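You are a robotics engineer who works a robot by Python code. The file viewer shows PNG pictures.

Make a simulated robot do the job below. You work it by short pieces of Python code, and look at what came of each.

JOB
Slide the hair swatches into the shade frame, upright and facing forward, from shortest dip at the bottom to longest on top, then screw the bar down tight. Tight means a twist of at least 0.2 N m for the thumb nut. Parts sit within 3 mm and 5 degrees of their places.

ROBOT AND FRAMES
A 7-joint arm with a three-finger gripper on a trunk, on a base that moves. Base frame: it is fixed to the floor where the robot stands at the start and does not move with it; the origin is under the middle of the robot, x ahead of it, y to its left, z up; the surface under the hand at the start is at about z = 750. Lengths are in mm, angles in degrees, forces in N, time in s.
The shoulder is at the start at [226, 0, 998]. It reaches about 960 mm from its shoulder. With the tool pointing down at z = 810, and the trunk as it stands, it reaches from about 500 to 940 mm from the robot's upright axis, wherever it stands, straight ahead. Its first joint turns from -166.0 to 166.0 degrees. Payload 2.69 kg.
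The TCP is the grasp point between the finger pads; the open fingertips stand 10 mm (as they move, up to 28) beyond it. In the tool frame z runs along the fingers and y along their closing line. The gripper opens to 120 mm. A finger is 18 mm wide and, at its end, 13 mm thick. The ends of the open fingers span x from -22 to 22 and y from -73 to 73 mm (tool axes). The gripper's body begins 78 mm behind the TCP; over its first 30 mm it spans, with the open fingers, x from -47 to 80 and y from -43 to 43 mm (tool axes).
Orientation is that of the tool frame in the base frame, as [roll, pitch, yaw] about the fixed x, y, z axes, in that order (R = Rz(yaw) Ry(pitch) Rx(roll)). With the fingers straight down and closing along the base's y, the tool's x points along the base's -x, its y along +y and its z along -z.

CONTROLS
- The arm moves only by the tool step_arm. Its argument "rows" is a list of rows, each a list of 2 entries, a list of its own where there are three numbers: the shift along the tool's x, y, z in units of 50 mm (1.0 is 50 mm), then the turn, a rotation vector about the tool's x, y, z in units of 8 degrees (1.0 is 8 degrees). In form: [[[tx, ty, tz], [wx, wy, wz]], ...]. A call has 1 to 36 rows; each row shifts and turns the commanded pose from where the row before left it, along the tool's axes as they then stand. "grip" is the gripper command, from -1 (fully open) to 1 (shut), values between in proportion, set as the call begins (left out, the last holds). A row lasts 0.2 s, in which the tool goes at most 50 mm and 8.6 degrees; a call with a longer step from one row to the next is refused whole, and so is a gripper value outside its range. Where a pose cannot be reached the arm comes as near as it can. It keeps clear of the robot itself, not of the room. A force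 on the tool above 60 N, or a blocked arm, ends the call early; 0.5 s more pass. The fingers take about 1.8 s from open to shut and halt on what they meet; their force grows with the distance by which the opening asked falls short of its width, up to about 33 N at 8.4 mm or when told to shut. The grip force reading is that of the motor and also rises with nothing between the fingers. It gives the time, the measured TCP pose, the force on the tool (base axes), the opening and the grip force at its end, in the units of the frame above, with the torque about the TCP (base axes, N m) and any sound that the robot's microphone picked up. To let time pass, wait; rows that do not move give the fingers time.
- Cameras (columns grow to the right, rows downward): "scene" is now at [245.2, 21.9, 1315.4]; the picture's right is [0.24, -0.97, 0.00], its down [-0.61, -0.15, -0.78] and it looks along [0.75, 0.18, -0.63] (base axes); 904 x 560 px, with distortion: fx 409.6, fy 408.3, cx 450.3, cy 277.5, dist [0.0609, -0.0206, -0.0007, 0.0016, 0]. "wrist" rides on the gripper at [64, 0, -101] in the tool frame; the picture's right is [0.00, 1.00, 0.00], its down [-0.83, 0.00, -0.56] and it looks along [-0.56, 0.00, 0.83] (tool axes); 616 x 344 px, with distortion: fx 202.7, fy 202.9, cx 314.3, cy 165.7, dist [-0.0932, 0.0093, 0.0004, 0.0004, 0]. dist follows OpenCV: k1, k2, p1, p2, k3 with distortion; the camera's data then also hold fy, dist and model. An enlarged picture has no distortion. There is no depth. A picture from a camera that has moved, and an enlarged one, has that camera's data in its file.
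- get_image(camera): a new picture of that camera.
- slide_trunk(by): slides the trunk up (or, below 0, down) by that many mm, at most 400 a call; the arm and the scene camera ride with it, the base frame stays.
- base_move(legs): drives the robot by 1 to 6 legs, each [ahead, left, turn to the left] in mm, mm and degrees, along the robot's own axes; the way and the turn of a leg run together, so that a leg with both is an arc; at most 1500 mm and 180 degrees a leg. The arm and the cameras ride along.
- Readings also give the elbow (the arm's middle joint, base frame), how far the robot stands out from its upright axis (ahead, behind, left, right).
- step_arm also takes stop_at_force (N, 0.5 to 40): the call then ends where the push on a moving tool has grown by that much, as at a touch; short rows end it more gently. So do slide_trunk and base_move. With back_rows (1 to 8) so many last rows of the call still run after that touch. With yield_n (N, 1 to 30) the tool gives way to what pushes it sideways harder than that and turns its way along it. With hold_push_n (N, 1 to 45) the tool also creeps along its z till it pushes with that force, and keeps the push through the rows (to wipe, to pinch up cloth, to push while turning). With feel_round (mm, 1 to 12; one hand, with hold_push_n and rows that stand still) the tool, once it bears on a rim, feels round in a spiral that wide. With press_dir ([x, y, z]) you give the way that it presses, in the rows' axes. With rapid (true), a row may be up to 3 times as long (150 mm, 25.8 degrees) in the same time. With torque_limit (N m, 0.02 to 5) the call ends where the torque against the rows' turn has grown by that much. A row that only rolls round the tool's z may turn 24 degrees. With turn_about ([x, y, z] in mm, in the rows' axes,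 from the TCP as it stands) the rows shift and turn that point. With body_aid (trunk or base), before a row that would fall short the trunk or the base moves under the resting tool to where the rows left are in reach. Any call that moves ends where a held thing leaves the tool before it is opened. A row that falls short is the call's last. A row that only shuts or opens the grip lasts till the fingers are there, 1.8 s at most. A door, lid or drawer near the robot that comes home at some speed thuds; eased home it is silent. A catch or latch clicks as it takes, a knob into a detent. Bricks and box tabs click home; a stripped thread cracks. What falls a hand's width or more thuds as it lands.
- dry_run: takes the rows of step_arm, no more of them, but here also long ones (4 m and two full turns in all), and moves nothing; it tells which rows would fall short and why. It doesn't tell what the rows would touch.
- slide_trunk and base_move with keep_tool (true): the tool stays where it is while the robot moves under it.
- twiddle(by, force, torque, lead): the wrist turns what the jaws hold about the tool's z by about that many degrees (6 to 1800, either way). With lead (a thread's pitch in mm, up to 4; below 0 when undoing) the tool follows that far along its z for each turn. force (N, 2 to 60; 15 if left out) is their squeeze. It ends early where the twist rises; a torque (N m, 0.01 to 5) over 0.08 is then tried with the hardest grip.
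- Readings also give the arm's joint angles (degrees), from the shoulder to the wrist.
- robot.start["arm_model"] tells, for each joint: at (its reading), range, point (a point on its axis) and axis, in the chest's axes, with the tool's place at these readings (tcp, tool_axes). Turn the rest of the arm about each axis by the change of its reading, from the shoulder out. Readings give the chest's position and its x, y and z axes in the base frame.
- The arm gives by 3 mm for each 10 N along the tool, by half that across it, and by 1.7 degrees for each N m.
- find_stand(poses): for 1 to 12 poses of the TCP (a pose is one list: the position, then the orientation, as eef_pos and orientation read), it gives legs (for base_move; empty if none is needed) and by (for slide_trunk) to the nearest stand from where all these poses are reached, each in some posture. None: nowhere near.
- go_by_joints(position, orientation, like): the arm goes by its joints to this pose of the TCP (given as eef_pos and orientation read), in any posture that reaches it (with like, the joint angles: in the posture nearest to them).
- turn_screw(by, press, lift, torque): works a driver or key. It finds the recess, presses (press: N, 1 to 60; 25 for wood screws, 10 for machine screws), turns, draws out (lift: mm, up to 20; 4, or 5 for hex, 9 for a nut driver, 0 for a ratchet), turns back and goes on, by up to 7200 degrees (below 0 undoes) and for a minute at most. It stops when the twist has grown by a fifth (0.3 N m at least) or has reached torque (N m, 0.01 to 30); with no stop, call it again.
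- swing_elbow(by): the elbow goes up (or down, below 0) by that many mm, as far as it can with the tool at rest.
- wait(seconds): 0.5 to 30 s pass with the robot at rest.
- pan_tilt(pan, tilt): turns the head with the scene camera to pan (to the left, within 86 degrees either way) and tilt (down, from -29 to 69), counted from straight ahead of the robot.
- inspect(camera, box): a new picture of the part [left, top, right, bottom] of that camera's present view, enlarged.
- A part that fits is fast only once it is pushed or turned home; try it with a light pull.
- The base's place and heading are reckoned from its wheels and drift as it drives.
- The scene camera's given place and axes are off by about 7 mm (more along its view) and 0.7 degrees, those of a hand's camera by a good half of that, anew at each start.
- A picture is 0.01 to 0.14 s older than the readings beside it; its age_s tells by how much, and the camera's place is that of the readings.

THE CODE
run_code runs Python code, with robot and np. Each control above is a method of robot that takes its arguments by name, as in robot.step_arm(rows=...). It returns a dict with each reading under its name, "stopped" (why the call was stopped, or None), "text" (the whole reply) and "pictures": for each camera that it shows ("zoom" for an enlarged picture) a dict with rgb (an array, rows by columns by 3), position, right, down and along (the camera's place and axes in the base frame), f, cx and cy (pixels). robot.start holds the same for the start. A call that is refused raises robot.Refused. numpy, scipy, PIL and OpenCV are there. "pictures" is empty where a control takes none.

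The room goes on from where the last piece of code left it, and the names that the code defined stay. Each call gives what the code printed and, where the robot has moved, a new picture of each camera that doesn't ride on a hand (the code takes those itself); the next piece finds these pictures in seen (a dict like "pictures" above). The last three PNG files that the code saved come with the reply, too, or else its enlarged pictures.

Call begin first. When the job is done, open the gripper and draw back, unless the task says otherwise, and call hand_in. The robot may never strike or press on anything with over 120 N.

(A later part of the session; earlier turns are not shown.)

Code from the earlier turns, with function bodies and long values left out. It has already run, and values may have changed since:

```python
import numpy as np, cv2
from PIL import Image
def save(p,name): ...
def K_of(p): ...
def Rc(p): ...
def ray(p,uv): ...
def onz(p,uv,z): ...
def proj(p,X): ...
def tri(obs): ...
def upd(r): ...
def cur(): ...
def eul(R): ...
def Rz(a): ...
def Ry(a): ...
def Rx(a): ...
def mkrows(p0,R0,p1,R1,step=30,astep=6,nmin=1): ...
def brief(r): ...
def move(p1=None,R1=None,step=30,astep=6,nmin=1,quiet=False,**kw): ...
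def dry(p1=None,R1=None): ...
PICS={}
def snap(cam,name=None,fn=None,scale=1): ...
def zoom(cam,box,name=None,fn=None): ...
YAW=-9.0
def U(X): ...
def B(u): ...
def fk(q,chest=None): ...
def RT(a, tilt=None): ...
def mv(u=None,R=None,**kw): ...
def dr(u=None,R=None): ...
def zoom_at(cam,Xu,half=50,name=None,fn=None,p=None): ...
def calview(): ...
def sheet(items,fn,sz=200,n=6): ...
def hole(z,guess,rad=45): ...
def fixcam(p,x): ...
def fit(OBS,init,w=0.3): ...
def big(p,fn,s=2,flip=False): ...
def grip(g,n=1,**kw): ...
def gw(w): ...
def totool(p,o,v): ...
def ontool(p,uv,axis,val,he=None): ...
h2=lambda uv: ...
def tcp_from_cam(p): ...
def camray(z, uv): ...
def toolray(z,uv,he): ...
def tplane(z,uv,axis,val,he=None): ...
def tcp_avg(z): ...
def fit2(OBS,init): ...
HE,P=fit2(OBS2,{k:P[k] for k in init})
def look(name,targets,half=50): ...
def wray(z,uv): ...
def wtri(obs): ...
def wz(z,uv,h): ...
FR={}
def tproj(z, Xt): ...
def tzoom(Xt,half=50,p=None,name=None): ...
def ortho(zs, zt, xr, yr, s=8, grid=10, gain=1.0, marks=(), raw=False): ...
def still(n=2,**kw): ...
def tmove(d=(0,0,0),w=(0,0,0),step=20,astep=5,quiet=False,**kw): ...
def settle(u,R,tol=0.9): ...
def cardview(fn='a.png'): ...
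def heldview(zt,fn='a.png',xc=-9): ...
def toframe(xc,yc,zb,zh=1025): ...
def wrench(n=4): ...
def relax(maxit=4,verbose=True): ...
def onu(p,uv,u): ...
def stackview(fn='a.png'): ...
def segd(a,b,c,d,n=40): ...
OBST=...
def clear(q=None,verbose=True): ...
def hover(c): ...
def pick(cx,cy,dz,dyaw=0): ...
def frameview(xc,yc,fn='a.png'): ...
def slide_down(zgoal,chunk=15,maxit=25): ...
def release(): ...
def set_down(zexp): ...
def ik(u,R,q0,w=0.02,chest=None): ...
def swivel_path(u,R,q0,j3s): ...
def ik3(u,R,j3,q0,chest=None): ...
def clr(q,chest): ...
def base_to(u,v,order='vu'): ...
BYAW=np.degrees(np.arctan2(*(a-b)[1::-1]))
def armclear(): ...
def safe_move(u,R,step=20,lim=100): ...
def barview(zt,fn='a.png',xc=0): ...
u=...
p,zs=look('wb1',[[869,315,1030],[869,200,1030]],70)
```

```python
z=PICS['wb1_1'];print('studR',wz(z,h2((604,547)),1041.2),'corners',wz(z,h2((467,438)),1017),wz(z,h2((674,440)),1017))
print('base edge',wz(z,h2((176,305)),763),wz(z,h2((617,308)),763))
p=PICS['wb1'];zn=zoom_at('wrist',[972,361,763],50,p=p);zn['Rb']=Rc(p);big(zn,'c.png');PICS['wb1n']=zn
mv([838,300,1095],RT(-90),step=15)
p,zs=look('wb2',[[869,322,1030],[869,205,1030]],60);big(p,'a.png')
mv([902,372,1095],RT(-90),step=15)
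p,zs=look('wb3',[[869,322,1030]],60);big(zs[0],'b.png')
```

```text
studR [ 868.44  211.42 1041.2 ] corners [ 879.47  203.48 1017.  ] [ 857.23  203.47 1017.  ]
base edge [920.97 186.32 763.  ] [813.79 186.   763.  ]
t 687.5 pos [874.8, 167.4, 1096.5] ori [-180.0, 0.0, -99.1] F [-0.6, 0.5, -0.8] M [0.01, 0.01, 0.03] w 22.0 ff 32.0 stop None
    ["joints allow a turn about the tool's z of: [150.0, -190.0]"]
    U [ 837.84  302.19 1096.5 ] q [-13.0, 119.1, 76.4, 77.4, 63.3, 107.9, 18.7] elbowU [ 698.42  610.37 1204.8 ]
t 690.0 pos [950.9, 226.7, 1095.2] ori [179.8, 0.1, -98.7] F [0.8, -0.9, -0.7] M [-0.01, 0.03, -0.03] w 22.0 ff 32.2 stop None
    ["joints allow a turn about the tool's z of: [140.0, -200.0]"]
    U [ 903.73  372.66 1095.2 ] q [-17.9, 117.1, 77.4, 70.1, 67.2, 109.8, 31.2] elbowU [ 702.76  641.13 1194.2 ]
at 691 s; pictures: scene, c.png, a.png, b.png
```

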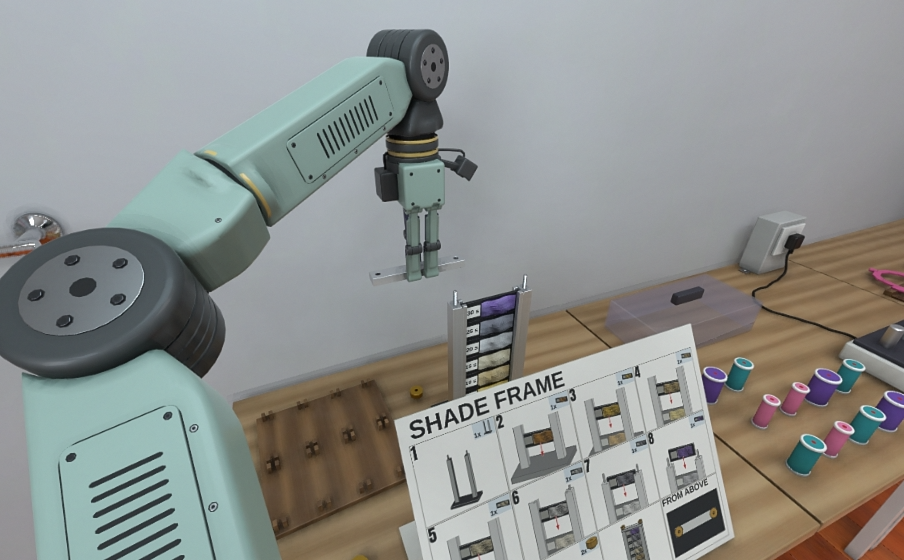

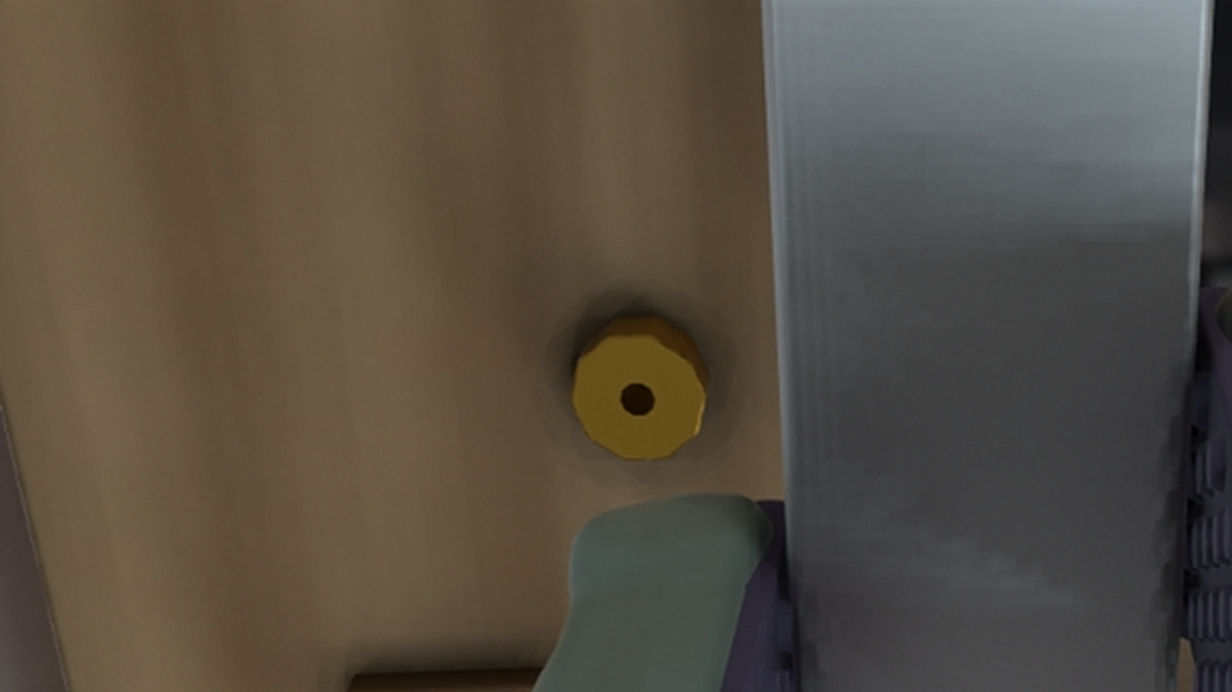

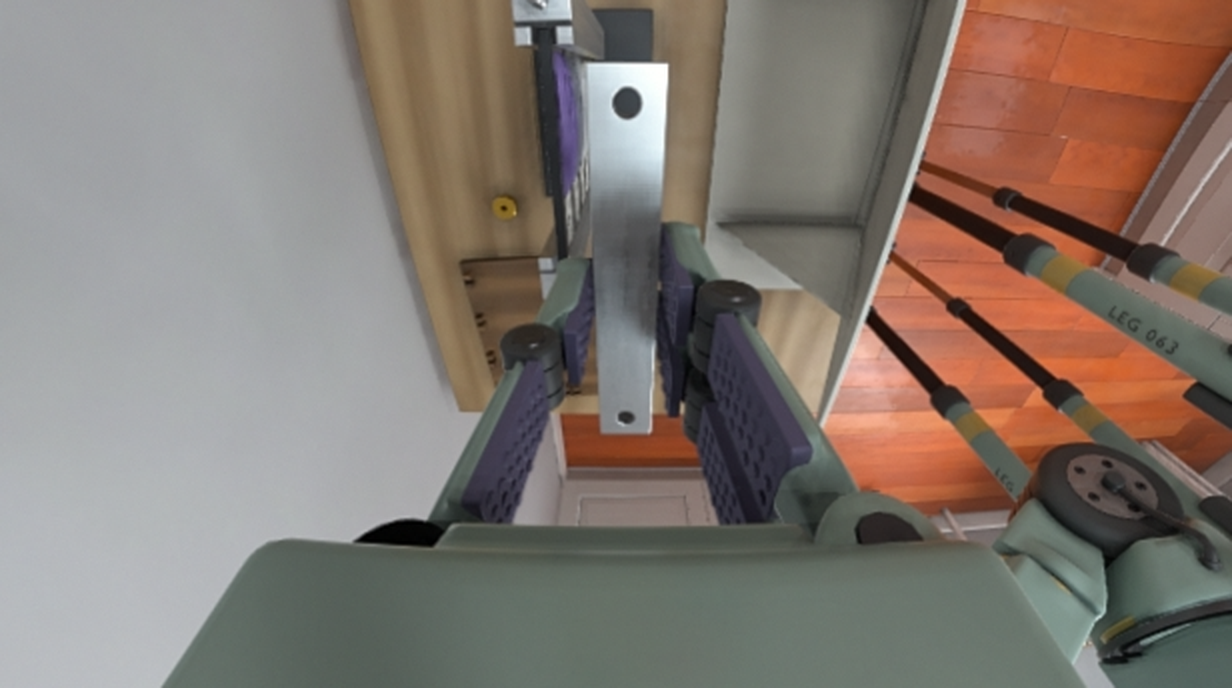

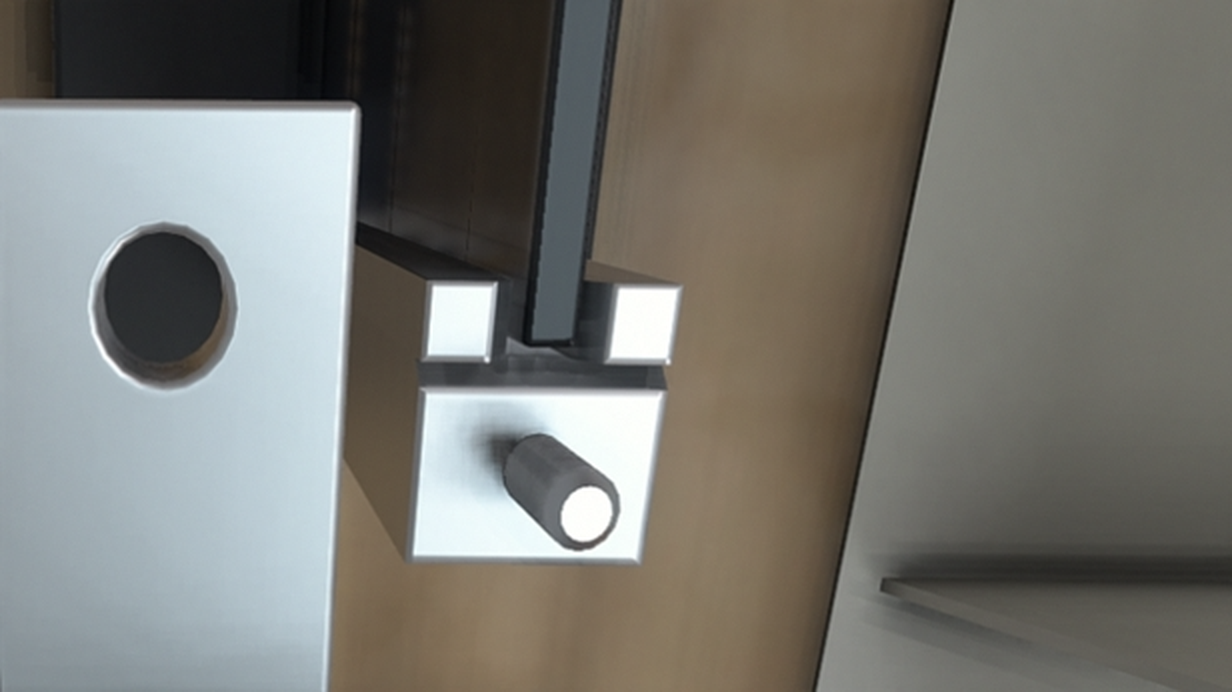

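```python
z=PICS['wb3_0'];SL=wz(z,h2((586.5,514)),1041.2);print('studL',SL,'corners',wz(z,h2((407,561)),1017),wz(z,h2((642,563)),1017))
print('card top',wz(z,h2((588,0)),1015),wz(z,h2((549,343)),1015))
N1=wz(PICS['wb1n'],h2((637.5,399)),763.5);print('nut1',N1)
SR=wz(PICS['wb1_1'],h2((604,547)),1041.2)
d=N1-SR;d0=P['n1']-FR['Rs'];print('yaw change by nut',np.degrees(np.arctan2(d[1],d[0])-np.arctan2(d0[1],d0[0])),np.linalg.norm(d[:2]),np.linalg.norm(d0[:2]))
d=SL-SR;print('stud line',np.degrees(np.arctan2(d[1],d[0]))-90,np.linalg.norm(d))
```

```text
studL [ 870.02  329.78 1041.2 ] corners [ 880.86  337.76 1017.  ] [ 858.94  337.62 1017.  ]
card top [ 869.64  295.69 1015.  ] [ 869.6   320.01 1015.  ]
nut1 [969.24 366.94 763.5 ]
yaw change by nut 0.6183874696145939 185.3238156285601 186.39054475014464
stud line -0.7643787449435422 118.36710027924879
at 691 s; pictures: none, as the robot has not moved
```

```python
RB=RT(-90.12)
mv([869,269.6,1092],RB,step=15,quiet=True);settle([869,269.6,1092],RB)
r=tmove([0,0,cur()[0][2]-1074],step=5,stop_at_force=3)
def holeview(fn='a.png'):
    still(2);p=snap('wrist');p['Rb']=Rc(p);zt=tcp_avg(p)[0][2]-1041.2
    z=tzoom([58,0,22],50,p)
    a=ortho([p,z],18.4,(43,73),(-15,15),s=18,grid=5,marks=[(58,-0.45)])
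    b=ortho([p,z],zt,(43,73),(-15,15),s=18,grid=5,marks=[(58,-0.45)])
    Image.fromarray(np.hstack([a[:540,:540],b[:540,:540]])).save(fn);print('zt',zt);return p,z
p,z=holeview();big(p,'c.png')
zoom('scene',[435,245,545,315],None,'b.png')
```

```text
settled [ 869.76  268.77 1091.6 ] [-179.8, 0.1, -99.2] q [-4.5, 118.0, 80.6, 65.9, 67.2, 108.9, 23.4]
t 696.8 pos [901.3, 130.9, 1075.8] ori [-179.9, 0.1, -99.2] F [-0.6, 0.5, -0.5] M [0.02, 0.02, -0.01] w 22.0 ff 31.9 stop None
    ["joints allow a turn about the tool's z of: [150.0, -190.0]"]
    U [ 869.73  270.28 1075.8 ]
zt 34.32476155359154
at 697 s; pictures: scene, a.png, c.png, b.png
```

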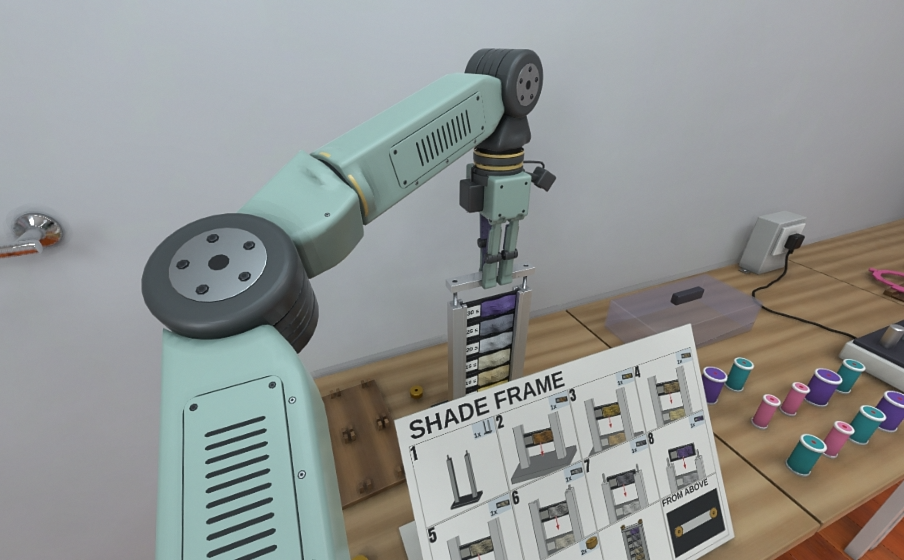

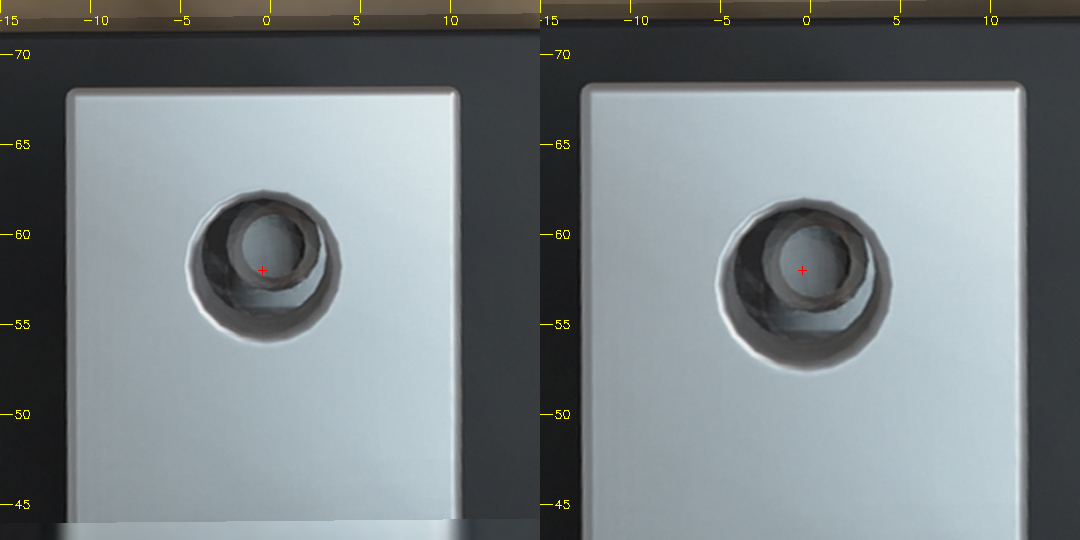

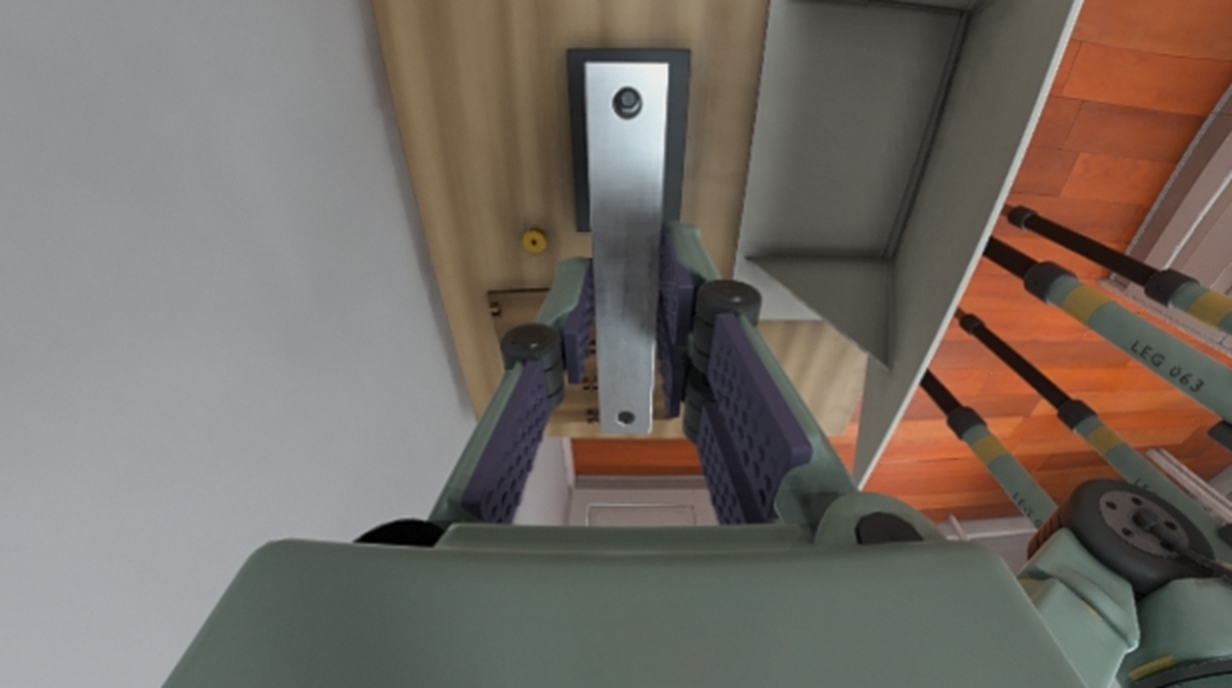

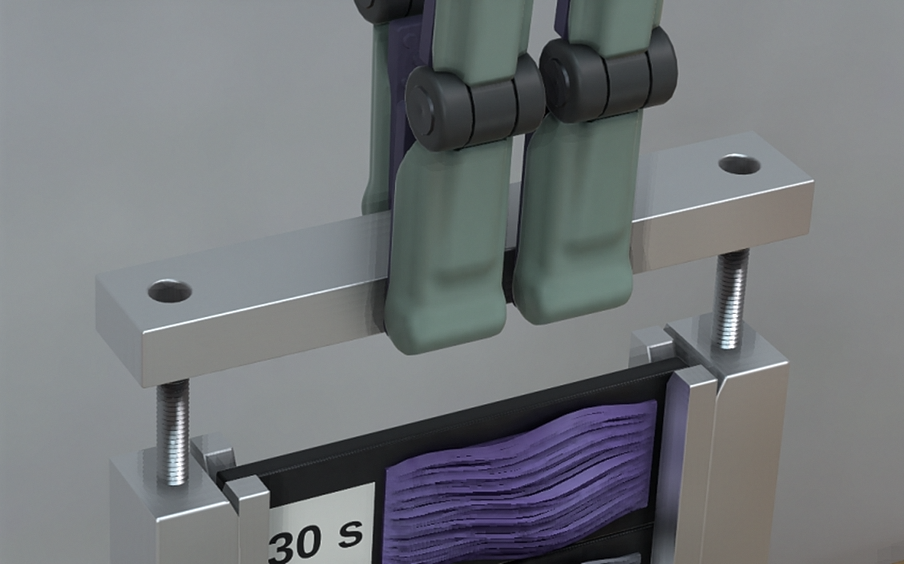

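```python
tmove([0.25,0.65,0],quiet=True)
r=tmove([0,0,14],step=2,stop_at_force=3);F,M=wrench();print(F,M)
p,z=holeview()
zoom('scene',[435,245,545,315],None,'b.png')
```

```text
t 699.7 pos [901.0, 130.1, 1061.0] ori [-179.8, 0.0, -99.3] F [0.5, -0.4, -1.5] M [0.01, 0.02, -0.03] w 22.0 ff 31.9 stop None
    ["joints allow a turn about the tool's z of: [150.0, -190.0]"]
    U [ 869.56  269.45 1061.  ]
[ 0.05 -0.04  1.04] [-0.   -0.01  0.  ]
zt 19.124761553591497
at 701 s; pictures: scene, a.png, b.png
```

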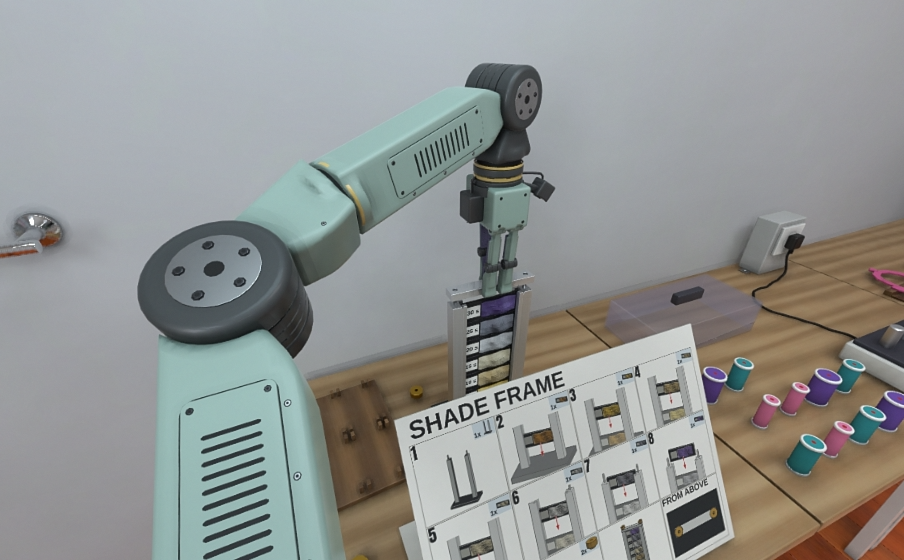

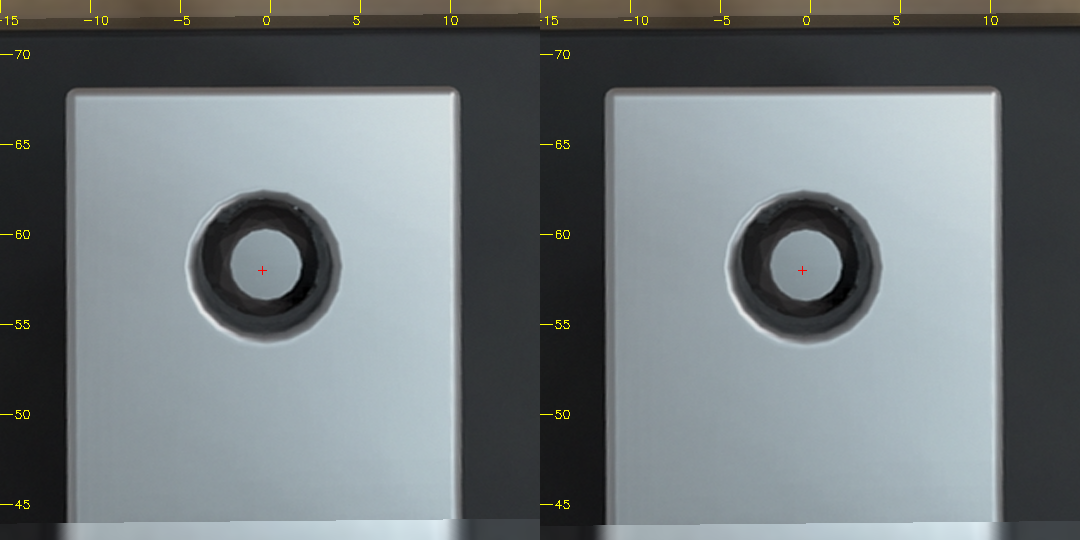

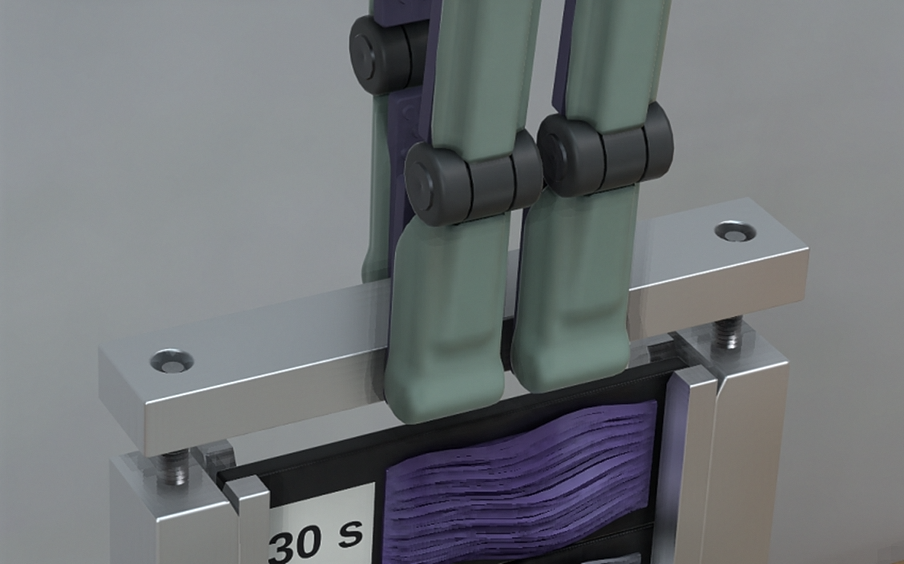

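```python
r=tmove([0,0,19],step=2,stop_at_force=3);F,M=wrench();print(F,M)
if cur()[0][2]<1048:
    r=grip(gw(36));brief(r);still(2)
    tmove([0,0,-45],step=10,stop_at_force=4)
    p,zs=look('wb5',[[869.5,330,1030],[869,211,1030]],50);big(zs[0],'a.png');big(zs[1],'c.png')
zoom('scene',[435,255,545,325],None,'b.png')
```

```text
t 703.5 pos [902.3, 129.6, 1048.7] ori [-179.8, 0.0, -99.3] F [-0.4, 0.8, 0.8] M [0.16, -0.02, 0.01] w 22.0 ff 31.5 stop stopped in row 9: the force on the tool changed by as much as was asked; the commanded pose now lies on the row's line, as far along as the tool got
    ["joints allow a turn about the tool's z of: [150.0, -190.0]", "stopped in row 9: the force on the tool changed by as much as was asked; the commanded pose now lies on the row's line, as far along as the tool got"]
    U [ 870.92  269.16 1048.7 ]
[ 0.13 -0.09 -0.01] [0.03 0.05 0.01]
at 704 s; pictures: scene, b.png
```

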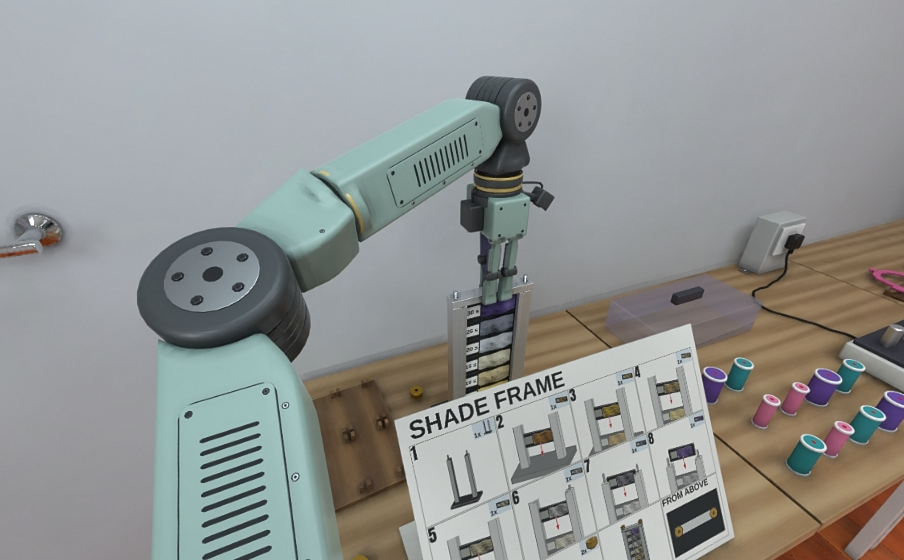

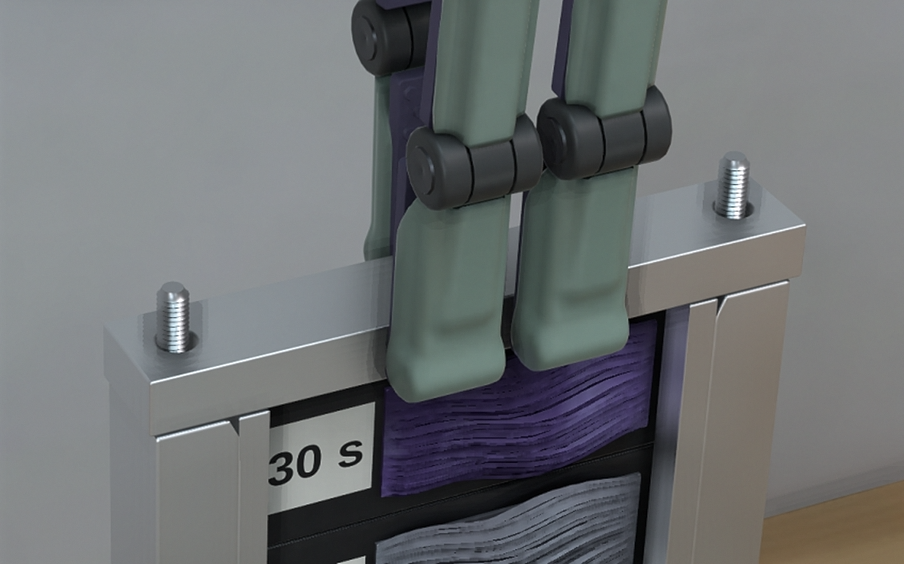

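```python
r=grip(gw(40));brief(r);still(2)
tmove([0,0,-42],step=10,stop_at_force=4)
p,zs=look('wb5',[[869.5,330,1030],[869,211,1030]],50);big(zs[0],'a.png');big(zs[1],'c.png')
zoom('scene',[435,255,545,325],None,'b.png')
```

```text
t 705.1 pos [901.9, 129.8, 1048.7] ori [-179.8, 0.0, -99.3] F [-0.2, 0.4, 0.0] M [-0.01, -0.03, 0.0] w 39.1 ff 0.0 stop None
    ['mean force: [-0.13, -0.15, 0.04]', "joints allow a turn about the tool's z of: [150.0, -190.0]"]
t 707.8 pos [901.6, 129.6, 1089.8] ori [-179.8, 0.0, -99.3] F [-0.1, 1.0, 0.3] M [-0.03, 0.0, -0.02] w 39.6 ff 0.0 stop None
    ["joints allow a turn about the tool's z of: [150.0, -190.0]"]
    U [ 870.23  269.05 1089.8 ]
at 708 s; pictures: scene, a.png, c.png, b.png
```

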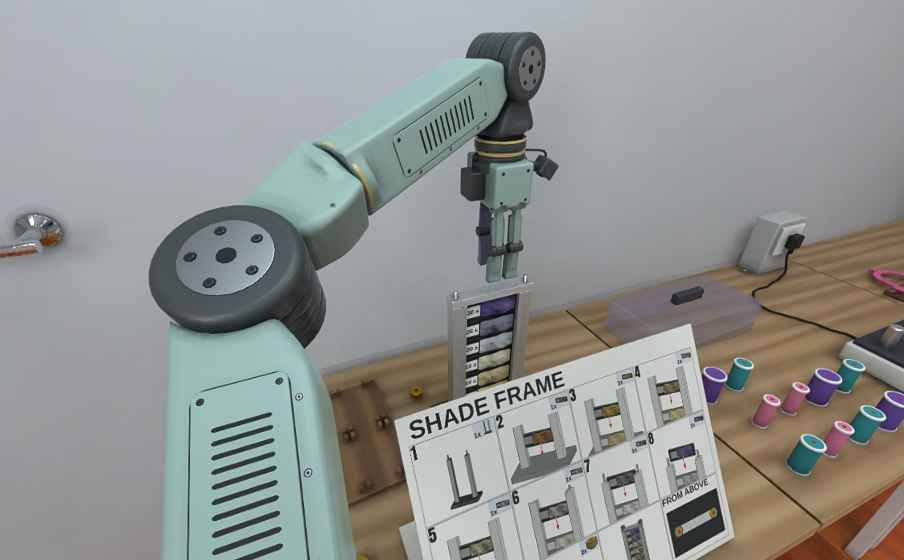

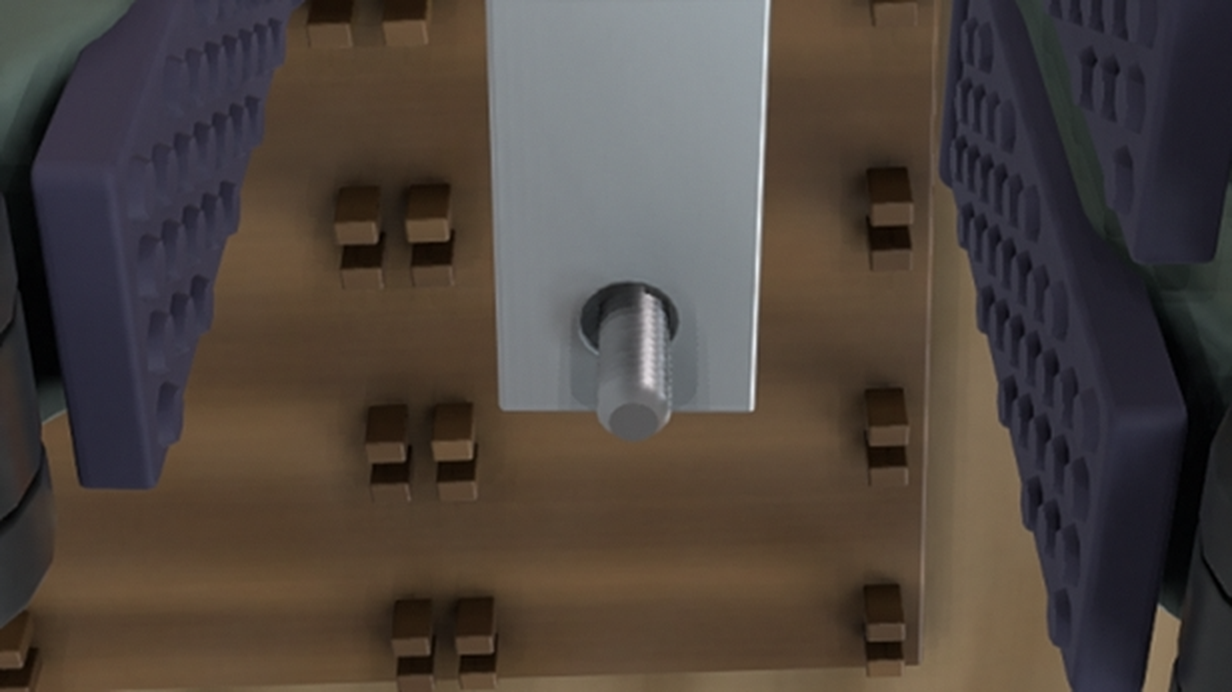

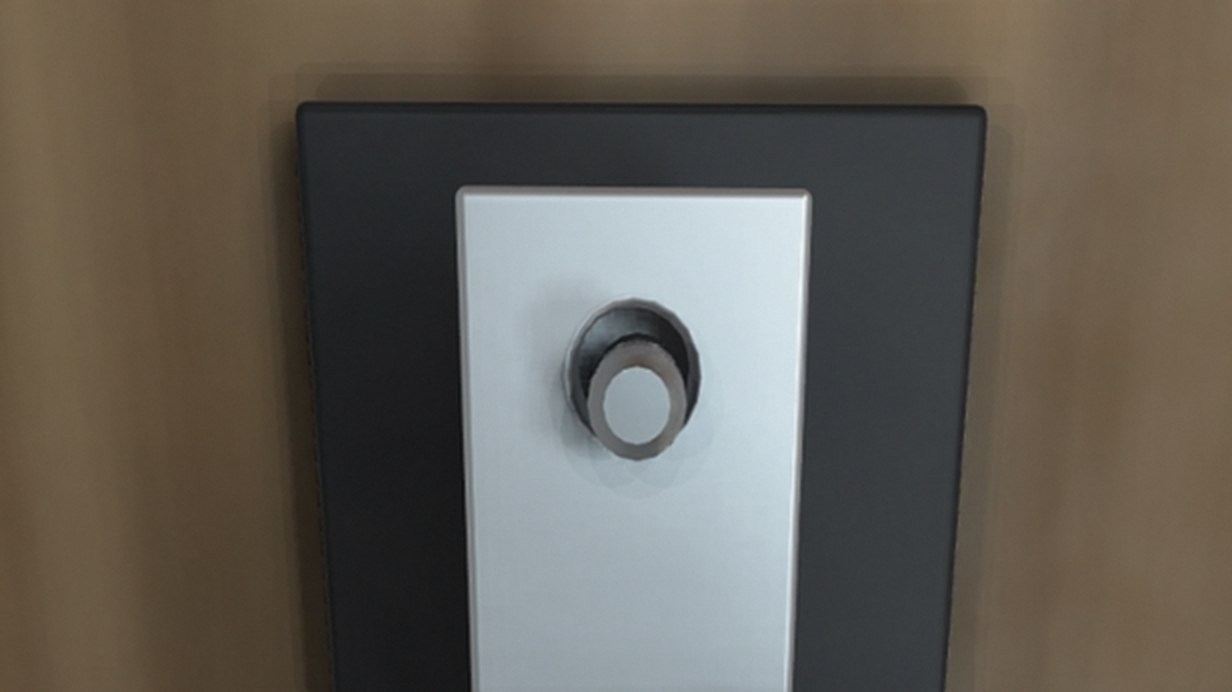

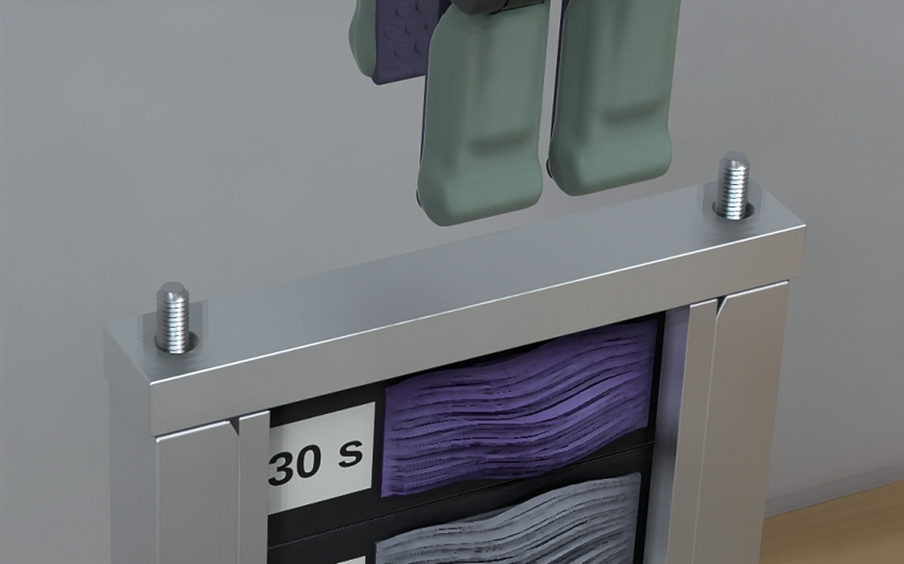

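```python
SL=wz(PICS['wb5_0'],h2((633,422)),1041.2);SR=wz(PICS['wb5_1'],h2((637,405)),1041.2);print(SL,SR)
for k in OBST: OBST[k]=tuple(np.array(a,float)+[0.5,5.3,0] for a in OBST[k])
mv([972,430,1095],RT(0),quiet=True,grip=gw(44));clear()
mv([972,400,940],RT(0),quiet=True,step=20,stop_at_force=8);clear()
mv([971,367,860],RT(0),quiet=True,step=15,stop_at_force=8);clear()
mv([971,367,812],RT(0),quiet=True,step=15,stop_at_force=8);settle([971,367,812],RT(0));clear()
def nutview(zt,fn='a.png',marks=((0,0),)):
    still(2);p=snap('wrist');p['Rb']=Rc(p)
    if zt>200: zt=tcp_avg(p)[0][2]-zt
    z=tzoom([0,0,zt],50,p)
    o=ortho([p,z],zt,(-22,22),(-22,22),s=16,grid=5,marks=marks)
    Image.fromarray(o).save(fn);print('zt',zt);return p,z,zt
p,z,zt=nutview(763)
```

```text
[ 868.86  328.72 1041.2 ] [ 868.89  211.02 1041.2 ]
   axis distances [(('hand', 'postL'), 198), (('upper', 'sheet top'), 229), (('upper', 'sheet left'), 229), (('fore', 'sheet top'), 255)] elbow [ 693.74  631.43 1209.49]
   axis distances [(('hand', 'postL'), 125), (('fore', 'postL'), 180), (('fore', 'sheet top'), 205), (('fore', 'sheet left'), 205)] elbow [ 717.04  658.71 1149.23]
   axis distances [(('hand', 'postL'), 108), (('fore', 'postL'), 115), (('fore', 'sheet top'), 165), (('fore', 'sheet left'), 165)] elbow [ 733.34  638.07 1113.01]
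settled [970.84 366.38 812.6 ] [180.0, 0.0, -9.0] q [-15.9, 101.6, 102.0, 74.0, 75.3, 82.0, -54.9]
   axis distances [(('fore', 'postL'), 102), (('hand', 'postL'), 109), (('fore', 'sheet top'), 153), (('fore', 'sheet left'), 153)] elbow [ 738.24  640.47 1088.95]
zt 49.525074167525986
at 727 s; pictures: scene, a.png
```

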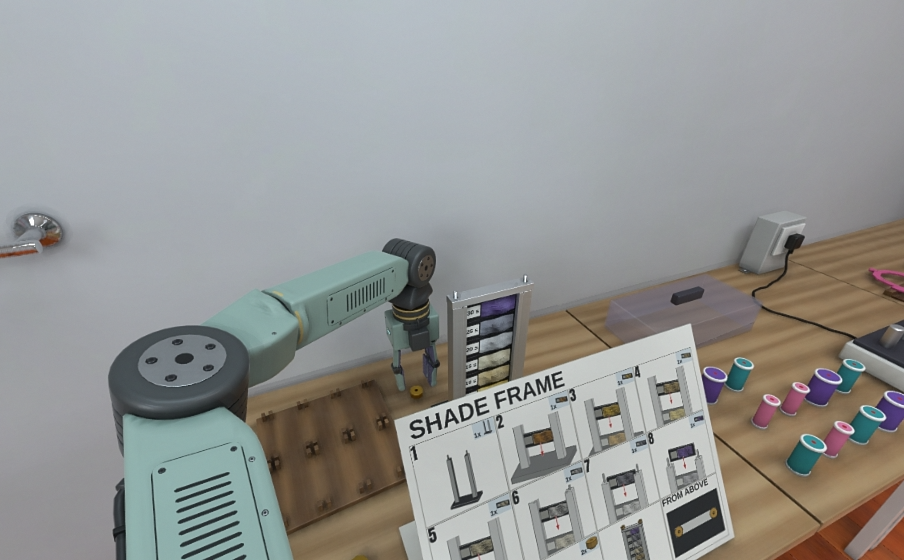

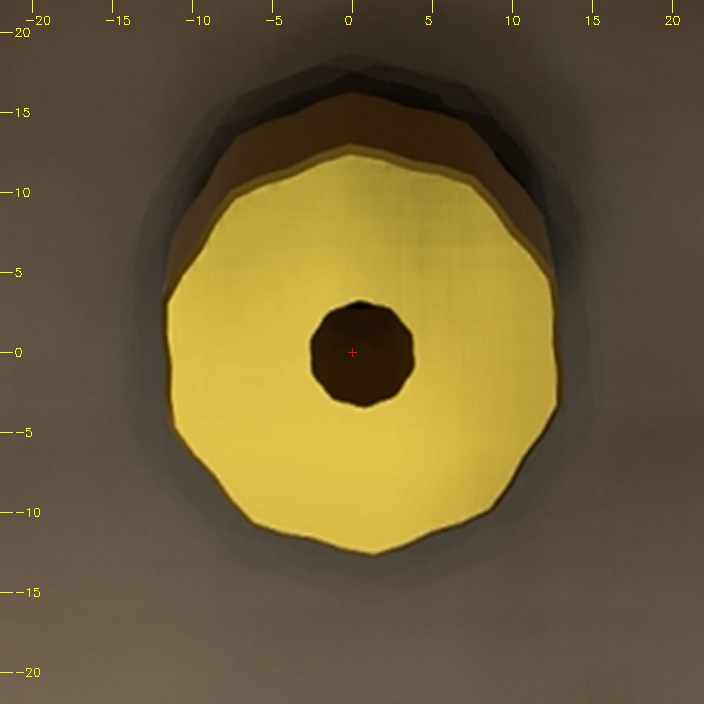

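```python
tmove([0,0.4,0],[0,0,-3],quiet=True,grip=gw(36))
r=tmove([0,0,32.3],step=5,stop_at_force=3);clear()
r=grip(gw(27));brief(r)
r=grip(gw(21));brief(r)
r=grip(1);r=still(3);brief(r)
nutview(17.5,'c.png')
r=tmove([0,0,-30],step=6,stop_at_force=5)
p,z,zt=nutview(17.5)
zoom('scene',[385,345,455,405],None,'b.png')
```

```text
t 729.8 pos [1015.2, 208.4, 779.8] ori [-180.0, 0.1, -6.1] F [-0.7, 0.2, -0.8] M [0.0, -0.02, 0.01] w 36.2 ff 0.1 stop None
    ["joints allow a turn about the tool's z of: [230.0, -130.0]"]
    U [970.1  364.65 779.8 ]
   axis distances [(('fore', 'postL'), 101), (('hand', 'postL'), 107), (('fore', 'sheet top'), 146), (('fore', 'sheet left'), 146)] elbow [ 740.84  639.61 1073.5 ]
t 730.4 pos [1015.4, 208.8, 779.8] ori [-180.0, 0.1, -6.1] F [0.3, 0.2, -0.3] M [0.05, -0.06, -0.03] w 27.4 ff 0.1 stop None
    ['mean force: [-0.07, -0.04, 0.21]', "joints allow a turn about the tool's z of: [230.0, -130.0]"]
t 731.2 pos [1015.4, 208.8, 779.8] ori [-179.9, 0.1, -6.1] F [0.4, -0.6, 0.1] M [-0.02, 0.01, 0.0] w 24.8 ff 13.0 stop None
    ['mean force: [-0.11, -0.11, 0.07]', "joints allow a turn about the tool's z of: [230.0, -130.0]"]
t 732.5 pos [1015.4, 208.8, 779.8] ori [-179.9, 0.1, -6.1] F [0.1, -0.1, -0.2] M [-0.01, 0.02, 0.02] w 24.8 ff 31.1 stop None
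    ['mean force: [0.38, -0.03, -0.03]', "joints allow a turn about the tool's z of: [230.0, -130.0]"]
zt 17.5
t 734.6 pos [1016.7, 207.0, 808.6] ori [-179.9, 0.1, -6.1] F [-0.1, 1.0, 0.2] M [0.0, -0.02, 0.02] w 24.8 ff 31.8 stop None
    ["joints allow a turn about the tool's z of: [230.0, -130.0]"]
    U [971.8 363.5 808.6]
zt 17.5
at 735 s; pictures: scene, c.png, a.png, b.png
```

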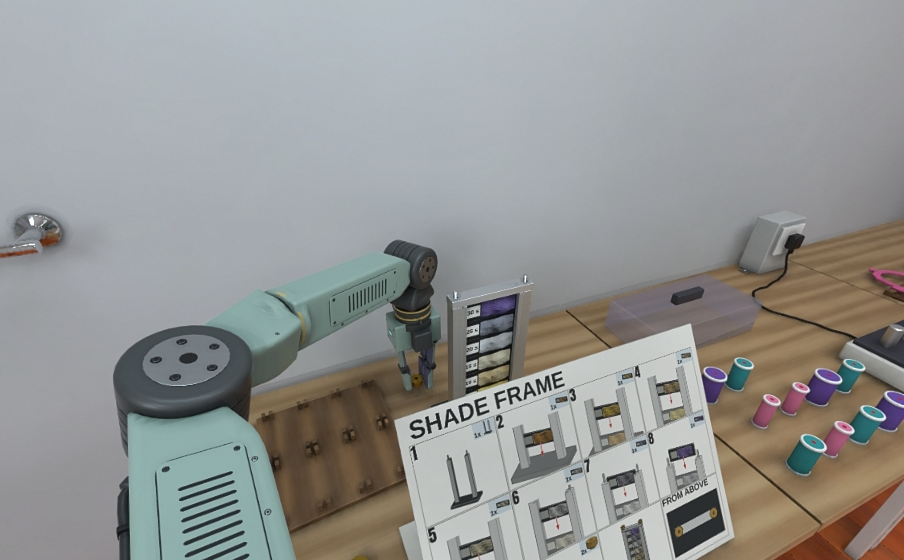

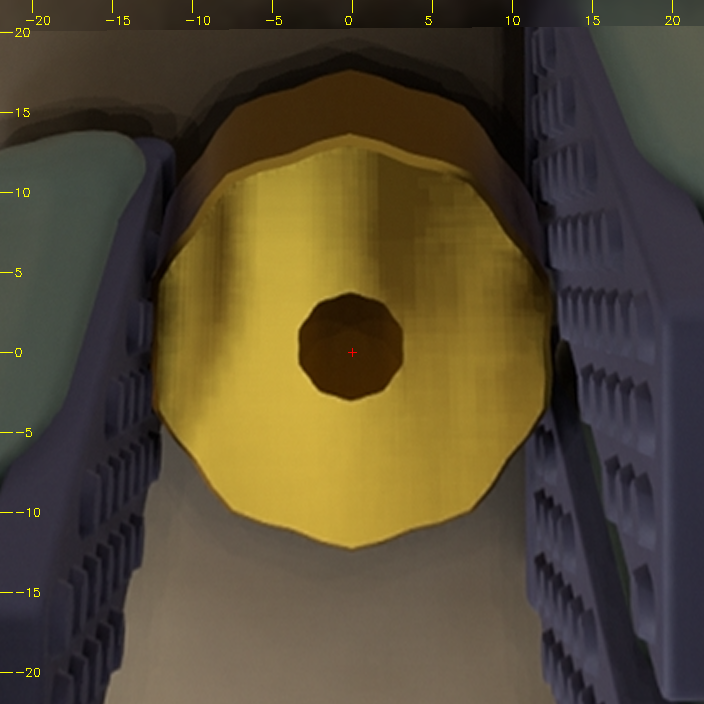

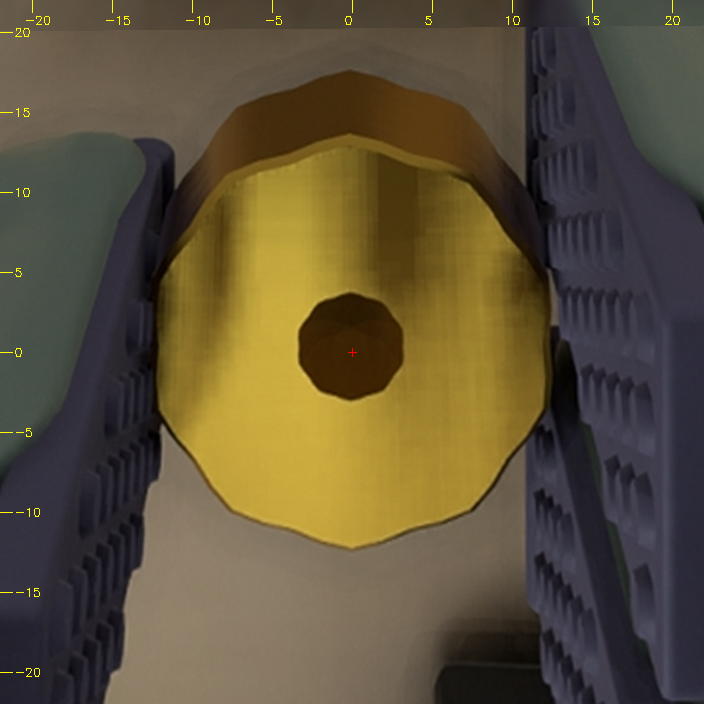

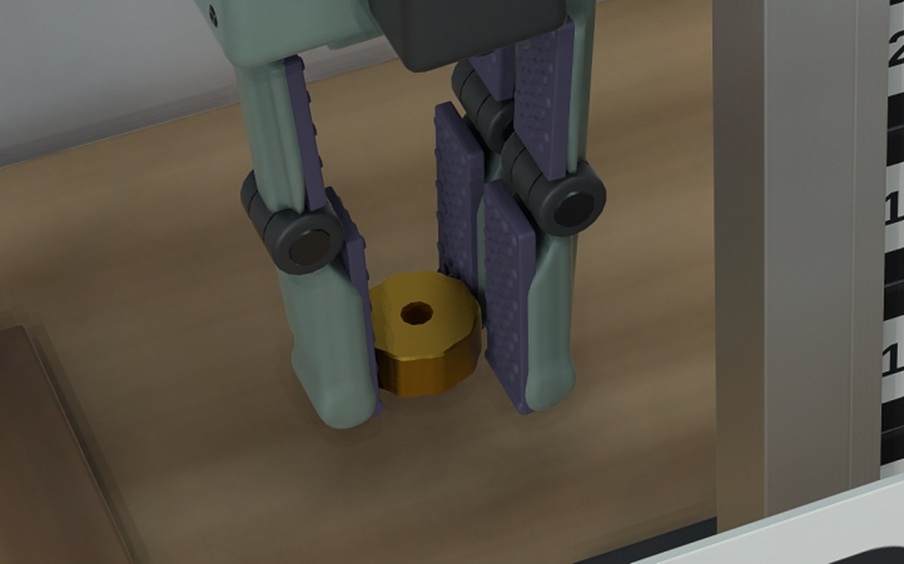

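```python
mv([972,372,860],RT(0),quiet=True,step=15,stop_at_force=8)
mv([972,410,960],RT(0),quiet=True,step=20);clear()
mv([940,400,1095],RT(40),quiet=True,step=20)
RN=RT(80)
def studhover(S,off=24,h=1077):
    t=np.r_[S[:2],h]-U(RN@np.array([off,0,0]))
    dr([t[0],t[1],1092],RN)
    mv([t[0],t[1],1092],RN,quiet=True,step=20)
    mv(t,RN,quiet=True,step=8,stop_at_force=4);settle(t,RN)
    return studview(off)
def studview(off=24,fn='a.png'):
    still(2);p=snap('wrist');p['Rb']=Rc(p);zt=tcp_avg(p)[0][2]-1041.2
    z=tzoom([off,0,zt],50,p)
    o=ortho([p,z],zt,(off-18,off+18),(-18,18),s=18,grid=2,marks=[(off,0)])
    Image.fromarray(o).save(fn);print('zt',zt);return p,z,zt
p,z,zt=studhover(SR)
big(p,'c.png')
zoom('scene',[480,245,570,305],None,'b.png')
```

```text
axis distances [(('hand', 'postL'), 129), (('fore', 'postL'), 197), (('fore', 'sheet top'), 215), (('fore', 'sheet left'), 215)] elbow [ 712.09  664.19 1157.97]
every row is in reach
settled [ 865.84  186.14 1077.  ] [-179.9, 0.1, 71.3] q [10.4, 120.1, 93.3, 52.8, 63.4, 105.3, -145.3]
zt 35.58096042718171
at 748 s; pictures: scene, a.png, c.png, b.png
```

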